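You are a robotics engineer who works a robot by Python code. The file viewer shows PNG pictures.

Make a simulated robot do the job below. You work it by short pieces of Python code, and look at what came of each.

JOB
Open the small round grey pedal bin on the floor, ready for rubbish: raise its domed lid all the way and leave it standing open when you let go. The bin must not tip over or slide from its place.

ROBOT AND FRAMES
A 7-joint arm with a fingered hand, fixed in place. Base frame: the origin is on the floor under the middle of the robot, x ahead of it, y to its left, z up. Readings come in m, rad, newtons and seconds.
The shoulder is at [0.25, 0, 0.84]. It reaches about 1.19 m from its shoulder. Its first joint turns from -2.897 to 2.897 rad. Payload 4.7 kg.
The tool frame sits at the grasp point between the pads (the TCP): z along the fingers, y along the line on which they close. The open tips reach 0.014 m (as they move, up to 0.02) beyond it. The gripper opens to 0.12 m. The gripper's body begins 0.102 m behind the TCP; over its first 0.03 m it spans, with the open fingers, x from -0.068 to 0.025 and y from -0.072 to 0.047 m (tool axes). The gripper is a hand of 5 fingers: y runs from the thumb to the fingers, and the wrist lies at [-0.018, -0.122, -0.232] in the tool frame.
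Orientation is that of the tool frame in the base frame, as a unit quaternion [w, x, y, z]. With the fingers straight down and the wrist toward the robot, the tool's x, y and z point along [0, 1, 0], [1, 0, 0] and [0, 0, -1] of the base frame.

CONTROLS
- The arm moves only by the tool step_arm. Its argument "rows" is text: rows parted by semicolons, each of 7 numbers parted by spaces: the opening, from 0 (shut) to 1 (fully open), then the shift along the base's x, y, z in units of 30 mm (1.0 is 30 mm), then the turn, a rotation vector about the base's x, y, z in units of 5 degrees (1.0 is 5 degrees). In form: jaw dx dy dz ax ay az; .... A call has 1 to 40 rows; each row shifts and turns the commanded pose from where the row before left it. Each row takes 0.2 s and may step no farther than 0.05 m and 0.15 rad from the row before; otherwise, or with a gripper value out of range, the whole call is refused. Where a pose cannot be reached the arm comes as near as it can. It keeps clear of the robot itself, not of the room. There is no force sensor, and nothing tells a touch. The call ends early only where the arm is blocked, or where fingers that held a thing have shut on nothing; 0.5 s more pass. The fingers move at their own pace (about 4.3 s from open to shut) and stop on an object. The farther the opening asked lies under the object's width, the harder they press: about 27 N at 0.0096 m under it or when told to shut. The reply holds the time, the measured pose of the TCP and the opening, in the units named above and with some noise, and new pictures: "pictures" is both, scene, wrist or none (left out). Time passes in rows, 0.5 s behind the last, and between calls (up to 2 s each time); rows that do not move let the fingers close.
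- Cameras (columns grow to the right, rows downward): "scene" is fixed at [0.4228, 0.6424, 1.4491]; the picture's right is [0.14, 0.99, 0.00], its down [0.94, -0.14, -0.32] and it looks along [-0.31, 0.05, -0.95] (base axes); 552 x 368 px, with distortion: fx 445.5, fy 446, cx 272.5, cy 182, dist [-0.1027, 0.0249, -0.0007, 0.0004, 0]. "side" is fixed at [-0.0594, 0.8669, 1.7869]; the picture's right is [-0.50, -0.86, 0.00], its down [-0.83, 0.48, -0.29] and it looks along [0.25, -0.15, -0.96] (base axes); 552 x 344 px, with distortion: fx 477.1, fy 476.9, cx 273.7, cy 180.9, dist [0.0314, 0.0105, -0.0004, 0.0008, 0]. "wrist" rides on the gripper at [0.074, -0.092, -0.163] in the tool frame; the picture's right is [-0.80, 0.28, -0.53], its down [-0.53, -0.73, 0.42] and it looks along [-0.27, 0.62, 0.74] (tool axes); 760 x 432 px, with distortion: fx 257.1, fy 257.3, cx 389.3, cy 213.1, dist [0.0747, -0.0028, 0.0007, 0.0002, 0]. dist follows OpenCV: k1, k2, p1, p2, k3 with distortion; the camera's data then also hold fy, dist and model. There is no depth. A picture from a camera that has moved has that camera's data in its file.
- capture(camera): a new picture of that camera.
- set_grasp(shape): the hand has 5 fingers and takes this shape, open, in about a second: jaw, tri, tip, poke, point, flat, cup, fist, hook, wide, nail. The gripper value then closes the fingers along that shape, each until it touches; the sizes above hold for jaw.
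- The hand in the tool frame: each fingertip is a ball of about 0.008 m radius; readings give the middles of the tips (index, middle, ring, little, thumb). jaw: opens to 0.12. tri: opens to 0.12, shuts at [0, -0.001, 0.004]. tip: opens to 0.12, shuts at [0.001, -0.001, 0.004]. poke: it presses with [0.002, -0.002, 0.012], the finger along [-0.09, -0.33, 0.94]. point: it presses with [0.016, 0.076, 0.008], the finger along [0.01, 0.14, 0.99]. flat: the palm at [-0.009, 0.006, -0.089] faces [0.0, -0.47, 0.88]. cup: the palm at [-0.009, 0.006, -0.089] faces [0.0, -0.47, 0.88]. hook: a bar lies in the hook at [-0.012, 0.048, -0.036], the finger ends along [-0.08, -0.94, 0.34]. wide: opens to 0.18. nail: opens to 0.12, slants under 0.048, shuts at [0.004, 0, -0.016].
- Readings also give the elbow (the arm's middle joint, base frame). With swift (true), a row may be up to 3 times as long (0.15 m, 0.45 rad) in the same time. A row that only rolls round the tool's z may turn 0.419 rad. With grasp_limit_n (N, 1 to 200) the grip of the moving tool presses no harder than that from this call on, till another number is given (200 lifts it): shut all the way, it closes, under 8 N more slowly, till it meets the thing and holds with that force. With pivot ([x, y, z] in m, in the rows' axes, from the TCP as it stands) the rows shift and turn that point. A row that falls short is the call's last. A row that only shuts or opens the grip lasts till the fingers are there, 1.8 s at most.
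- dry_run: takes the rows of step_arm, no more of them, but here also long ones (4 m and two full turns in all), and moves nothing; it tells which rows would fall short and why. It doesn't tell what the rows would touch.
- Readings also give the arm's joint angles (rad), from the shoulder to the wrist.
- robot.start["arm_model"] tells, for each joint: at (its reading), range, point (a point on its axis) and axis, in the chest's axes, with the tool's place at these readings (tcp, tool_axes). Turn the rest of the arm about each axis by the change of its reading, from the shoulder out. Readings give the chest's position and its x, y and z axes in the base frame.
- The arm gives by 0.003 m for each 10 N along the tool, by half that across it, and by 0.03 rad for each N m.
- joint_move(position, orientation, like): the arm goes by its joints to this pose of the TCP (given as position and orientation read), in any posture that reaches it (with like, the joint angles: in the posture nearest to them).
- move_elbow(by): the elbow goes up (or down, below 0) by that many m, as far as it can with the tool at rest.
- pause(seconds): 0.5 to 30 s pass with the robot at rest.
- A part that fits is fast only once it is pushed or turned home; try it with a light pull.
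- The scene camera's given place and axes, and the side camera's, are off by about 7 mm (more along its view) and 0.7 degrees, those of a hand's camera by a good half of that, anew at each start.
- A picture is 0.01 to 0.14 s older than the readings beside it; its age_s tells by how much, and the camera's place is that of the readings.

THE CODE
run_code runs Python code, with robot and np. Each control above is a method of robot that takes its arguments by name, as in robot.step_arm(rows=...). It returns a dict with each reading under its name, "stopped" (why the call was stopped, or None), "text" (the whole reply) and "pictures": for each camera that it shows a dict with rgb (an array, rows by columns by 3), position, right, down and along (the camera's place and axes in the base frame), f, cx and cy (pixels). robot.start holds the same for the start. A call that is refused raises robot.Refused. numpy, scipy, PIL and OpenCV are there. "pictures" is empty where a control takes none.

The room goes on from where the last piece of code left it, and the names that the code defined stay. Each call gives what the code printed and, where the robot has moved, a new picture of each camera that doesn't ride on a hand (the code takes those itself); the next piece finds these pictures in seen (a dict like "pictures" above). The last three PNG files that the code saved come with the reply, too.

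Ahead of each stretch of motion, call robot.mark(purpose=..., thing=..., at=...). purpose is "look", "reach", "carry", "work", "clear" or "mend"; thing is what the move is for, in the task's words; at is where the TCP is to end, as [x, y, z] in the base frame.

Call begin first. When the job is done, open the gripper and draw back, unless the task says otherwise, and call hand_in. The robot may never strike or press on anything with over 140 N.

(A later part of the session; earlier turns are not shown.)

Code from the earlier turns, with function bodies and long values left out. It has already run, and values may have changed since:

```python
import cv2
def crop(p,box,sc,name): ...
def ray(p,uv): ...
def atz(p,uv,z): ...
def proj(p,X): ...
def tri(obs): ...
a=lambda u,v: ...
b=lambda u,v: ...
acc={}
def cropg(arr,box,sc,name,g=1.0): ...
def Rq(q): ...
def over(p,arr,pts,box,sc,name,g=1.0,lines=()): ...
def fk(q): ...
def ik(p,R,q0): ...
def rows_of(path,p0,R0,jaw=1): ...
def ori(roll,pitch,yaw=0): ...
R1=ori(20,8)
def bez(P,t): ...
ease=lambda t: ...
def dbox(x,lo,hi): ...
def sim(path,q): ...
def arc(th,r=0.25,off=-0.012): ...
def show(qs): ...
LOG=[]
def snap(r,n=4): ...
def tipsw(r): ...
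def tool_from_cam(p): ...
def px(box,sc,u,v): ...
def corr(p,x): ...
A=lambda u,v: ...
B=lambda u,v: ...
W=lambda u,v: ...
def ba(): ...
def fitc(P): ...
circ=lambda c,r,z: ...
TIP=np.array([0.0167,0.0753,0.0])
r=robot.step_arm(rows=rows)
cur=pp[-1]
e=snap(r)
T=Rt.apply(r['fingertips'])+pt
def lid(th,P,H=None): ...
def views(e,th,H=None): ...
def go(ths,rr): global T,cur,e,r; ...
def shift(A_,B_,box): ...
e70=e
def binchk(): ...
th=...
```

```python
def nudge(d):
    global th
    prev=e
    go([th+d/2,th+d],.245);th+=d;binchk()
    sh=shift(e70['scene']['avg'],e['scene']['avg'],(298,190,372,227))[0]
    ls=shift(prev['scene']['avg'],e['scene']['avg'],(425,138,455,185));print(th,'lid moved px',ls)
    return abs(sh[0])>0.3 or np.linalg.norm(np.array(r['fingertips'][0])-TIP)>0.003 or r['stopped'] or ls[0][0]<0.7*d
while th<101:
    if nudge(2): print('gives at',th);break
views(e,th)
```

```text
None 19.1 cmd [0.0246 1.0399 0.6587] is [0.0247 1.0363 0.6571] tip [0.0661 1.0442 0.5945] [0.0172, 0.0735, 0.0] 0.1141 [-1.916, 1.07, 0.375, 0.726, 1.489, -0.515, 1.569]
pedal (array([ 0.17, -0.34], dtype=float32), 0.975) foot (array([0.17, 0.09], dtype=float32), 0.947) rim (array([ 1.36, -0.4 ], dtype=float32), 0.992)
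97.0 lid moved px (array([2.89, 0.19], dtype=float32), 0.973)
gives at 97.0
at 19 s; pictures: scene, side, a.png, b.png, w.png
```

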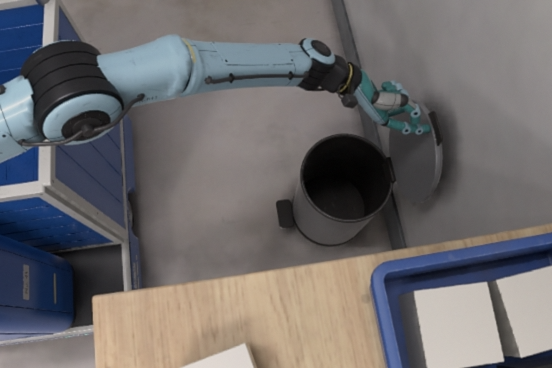

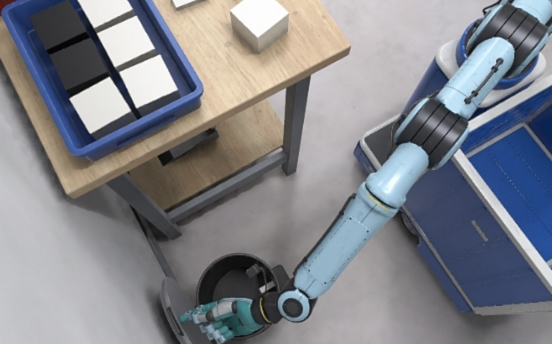

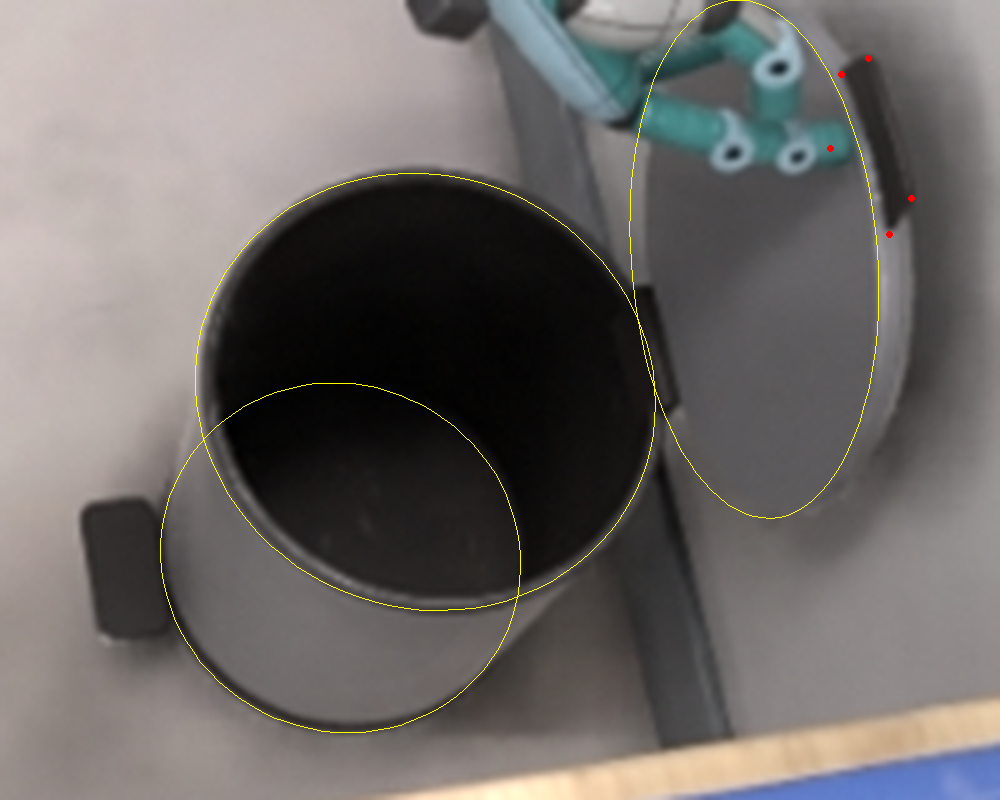

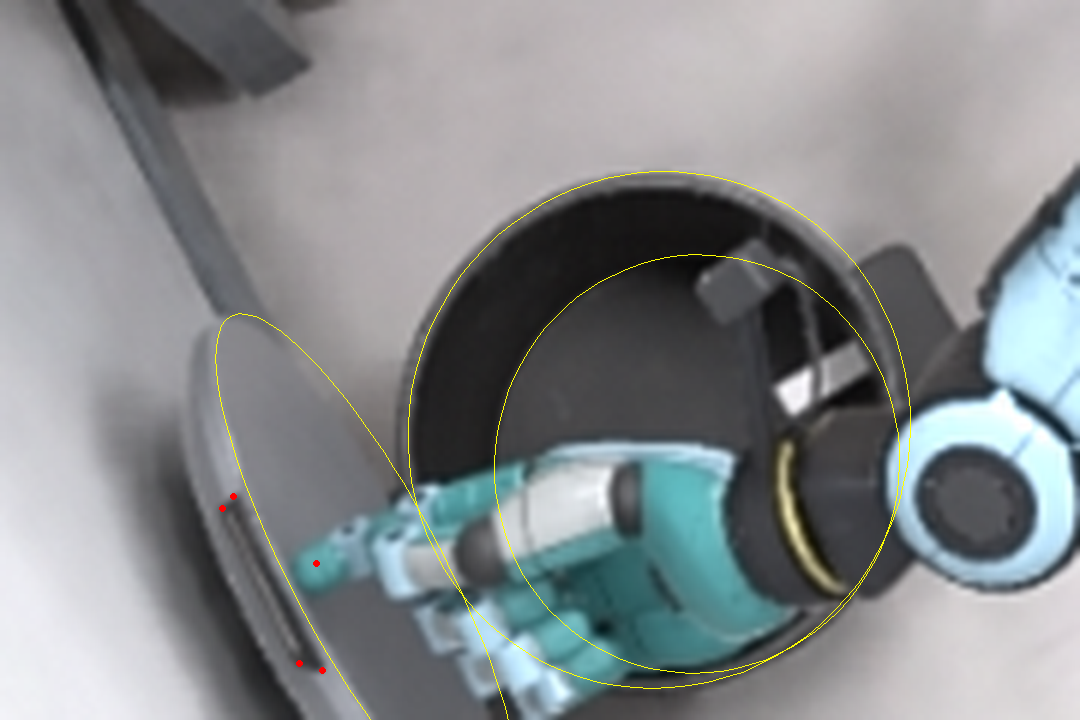

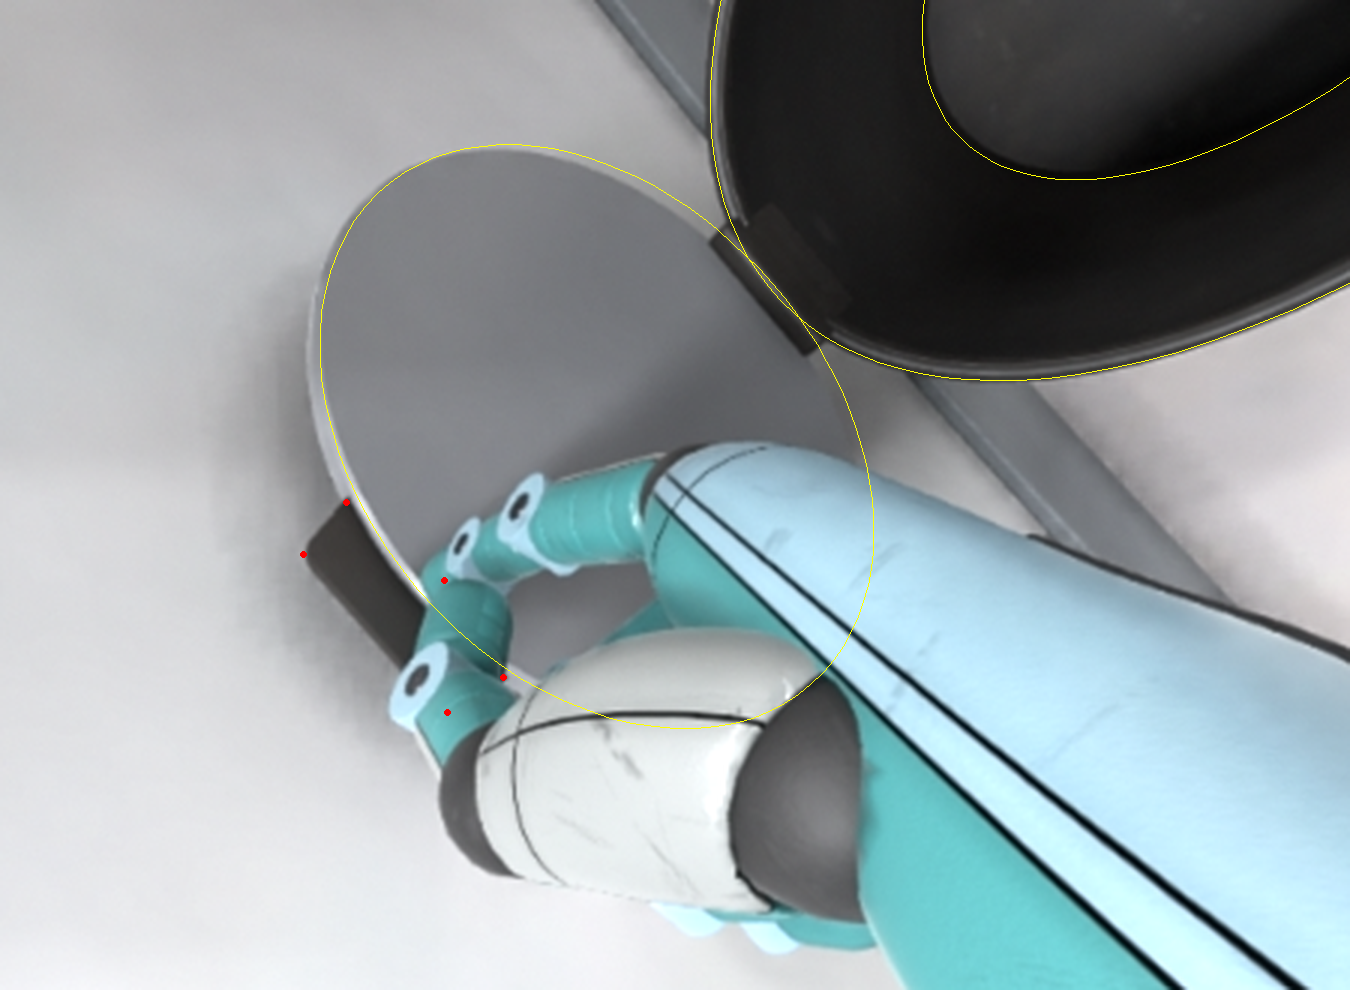

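```python
d=np.cumsum([.003,.004,.005,.009,.016,.025,.033,.038,.038,.038,.035,.028,.019,.009])
pp=[(cur[0]+np.array([0,-x,0.04*(x/d[-1])**1.5]),R1) for x in d]
sim(pp[-3:],np.array(r['joint angles']))
rows=rows_of(pp,*cur);dr=robot.dry_run(rows=rows)['text'];print(dr)
assert 'every row' in dr
robot.mark(purpose="clear",thing="domed lid of the pedal bin",at=pp[-1][0].round(3).tolist())
r=robot.step_arm(rows=rows);print(r['text'],r['stopped']);cur=pp[-1]
e95=LOG[-2]
e=snap(r);pt,Rt=tool_from_cam(e['wrist']);T=Rt.apply(r['fingertips'])+pt
binchk();print('lid vs 95',shift(e95['scene']['avg'],e['scene']['avg'],(425,138,455,185)))
views(e,95)
```

```text
[0.0246 0.7679 0.6932] [-2.07  0.36  0.86  1.36  1.07 -0.75  2.2 ] e0.000 table h0.27 a0.34 box h0.35 a0.22
[0.0246 0.7489 0.6969] [-2.08  0.32  0.88  1.4   1.07 -0.76  2.22] e0.000 table h0.27 a0.34 box h0.33 a0.22
[0.0246 0.7399 0.6987] [-2.09  0.3   0.89  1.42  1.07 -0.77  2.23] e0.000 table h0.27 a0.34 box h0.32 a0.22
every row is in reach
fingertips at the last pose, as now bent (base frame): [[0.066, 0.747, 0.636], [0.011, 0.67, 0.693], [-0.007, 0.665, 0.689], [-0.02, 0.66, 0.683], [0.057, 0.71, 0.667]]
clock: 22.3
position: [0.0251, 0.738, 0.6972]
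orientation: [0.743, -0.647, -0.114, -0.129]
finger_gap: 0.1141
shape: point
fingertips: [[0.0172, 0.0735, 0.0], [-0.0118, -0.0077, -0.0682], [-0.0303, -0.0114, -0.0746], [-0.0439, -0.011, -0.0788], [0.0213, 0.0364, -0.0318]]
joint angles: [-2.093, 0.225, 1.021, 1.325, 1.105, -0.75, 2.183]
elbow: [0.1031, 0.2565, 1.1147]
joints allow a turn about the tool's z of: [0.524, -5.585]
chest position: [0.2488, -0.001, 0.84]
chest axes: [[1.0, 0.0, 0.0], [0.0, 1.0, -0.0002], [0.0, 0.0002, 1.0]] None
pedal (array([-0.28, -0.86], dtype=float32), 0.96) foot (array([-0.03, -0.01], dtype=float32), 0.988) rim (array([-0.  ,  0.14], dtype=float32), 0.983)
lid vs 95 (array([-0.06,  0.02], dtype=float32), 0.997)
at 22 s; pictures: scene, side, a.png, b.png, w.png
```

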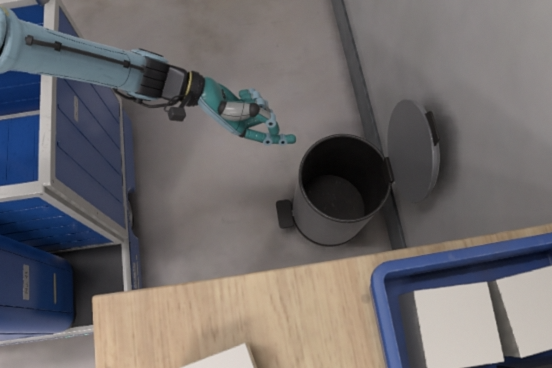

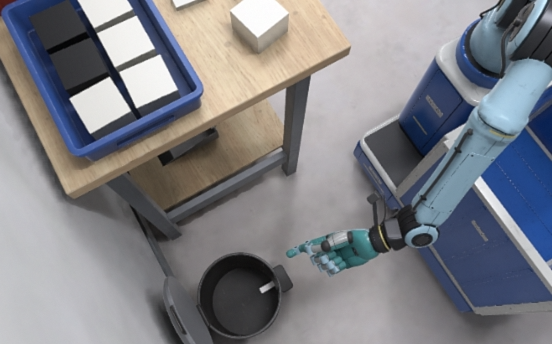

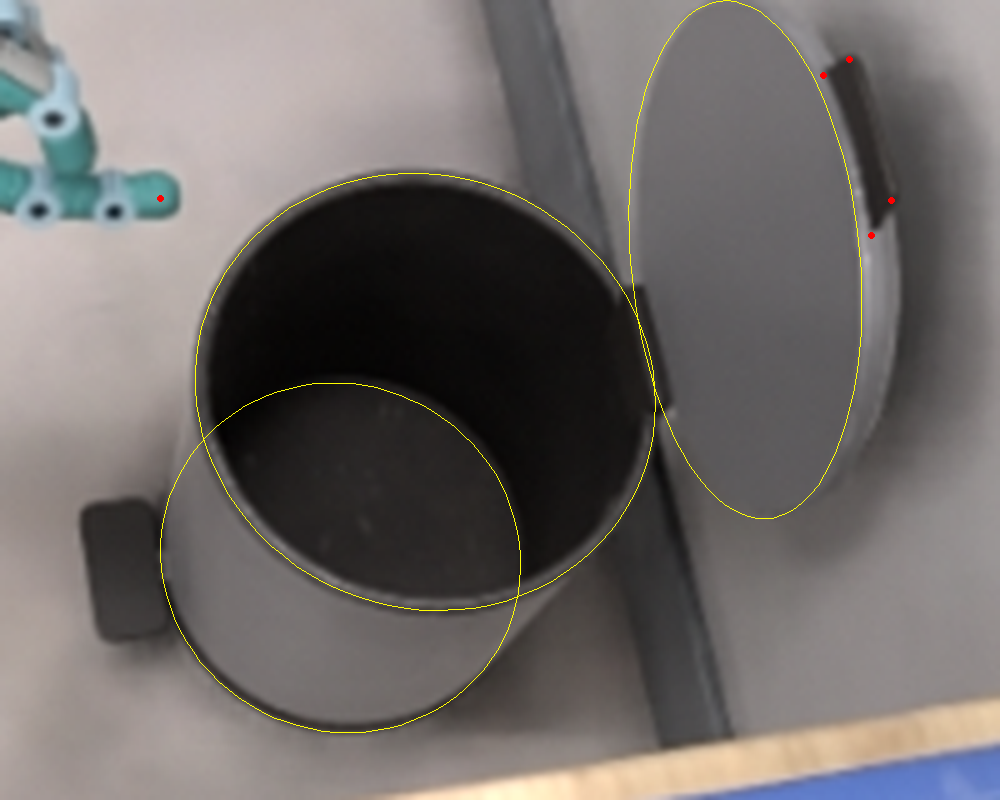

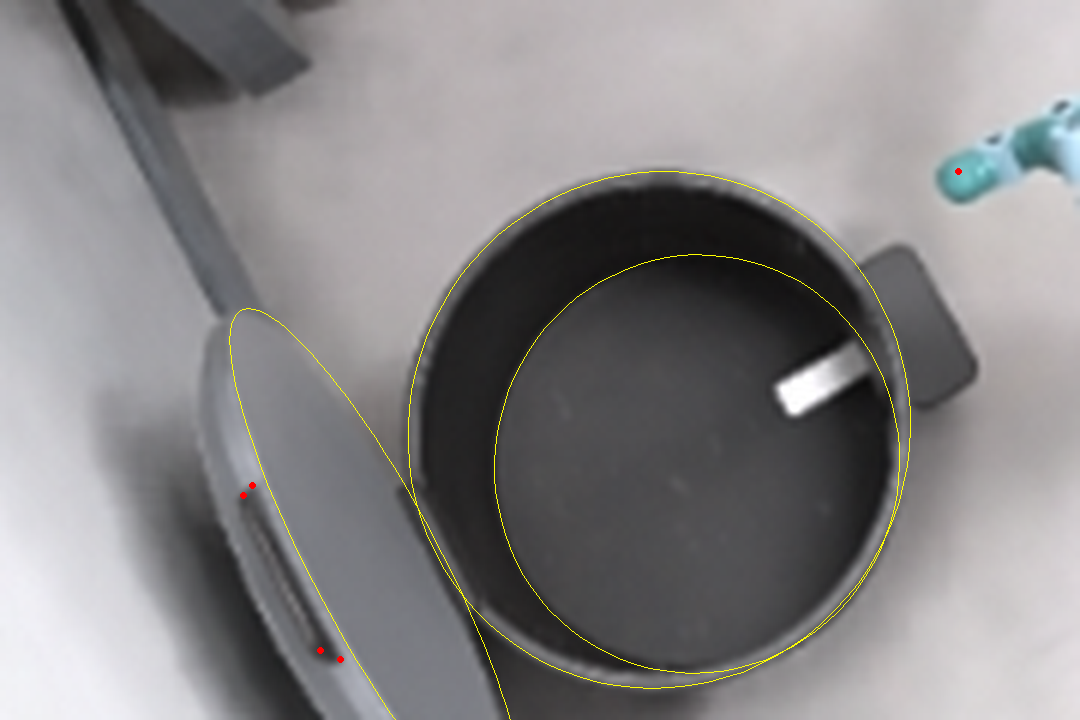

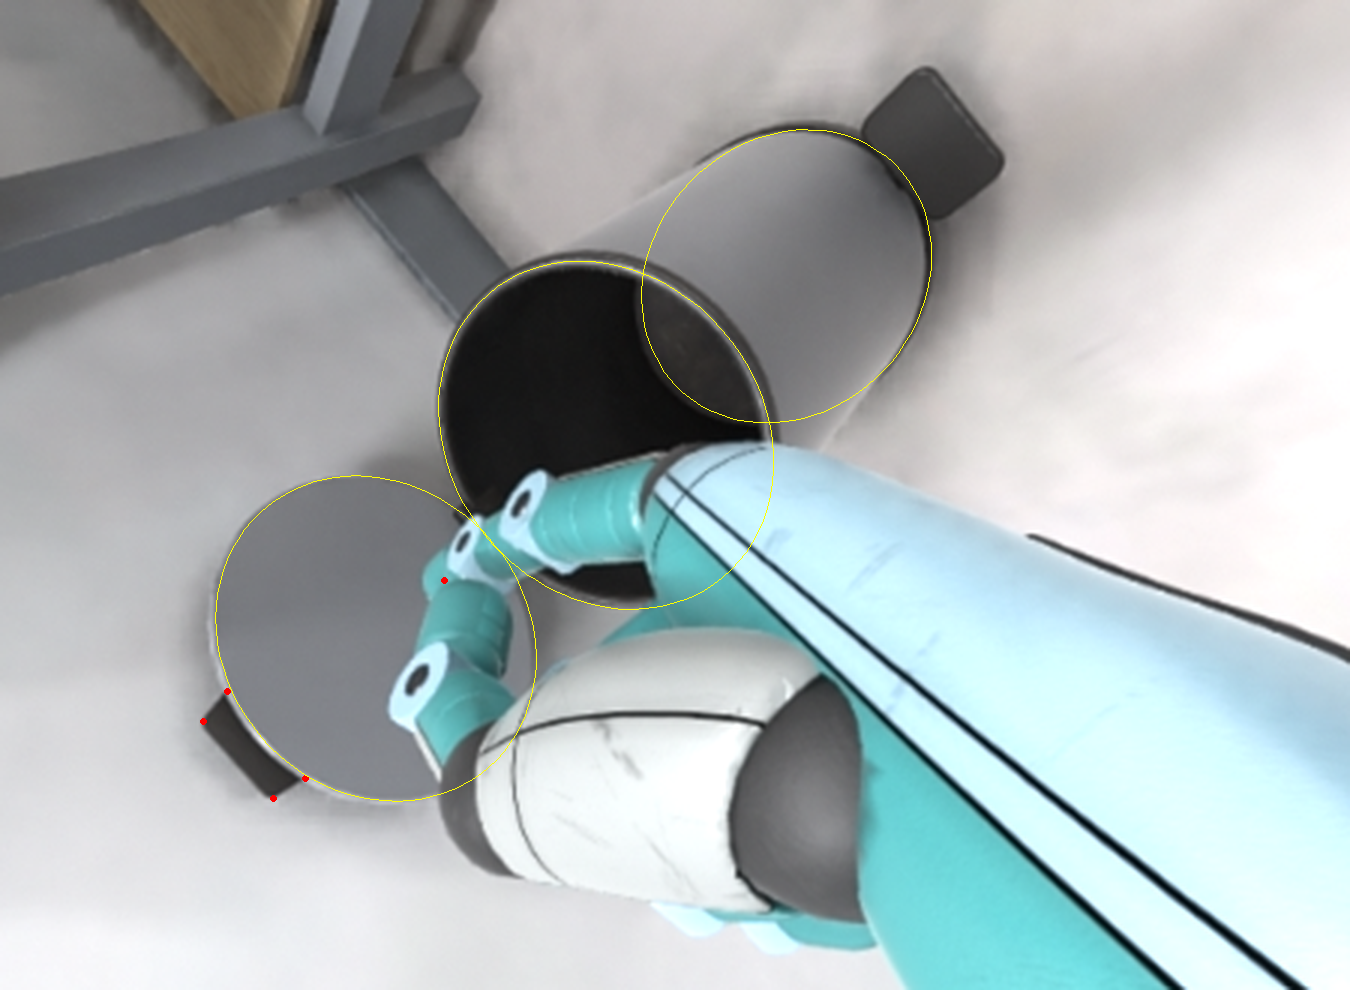

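Request:
hand_in()

```text
Handed in.
```

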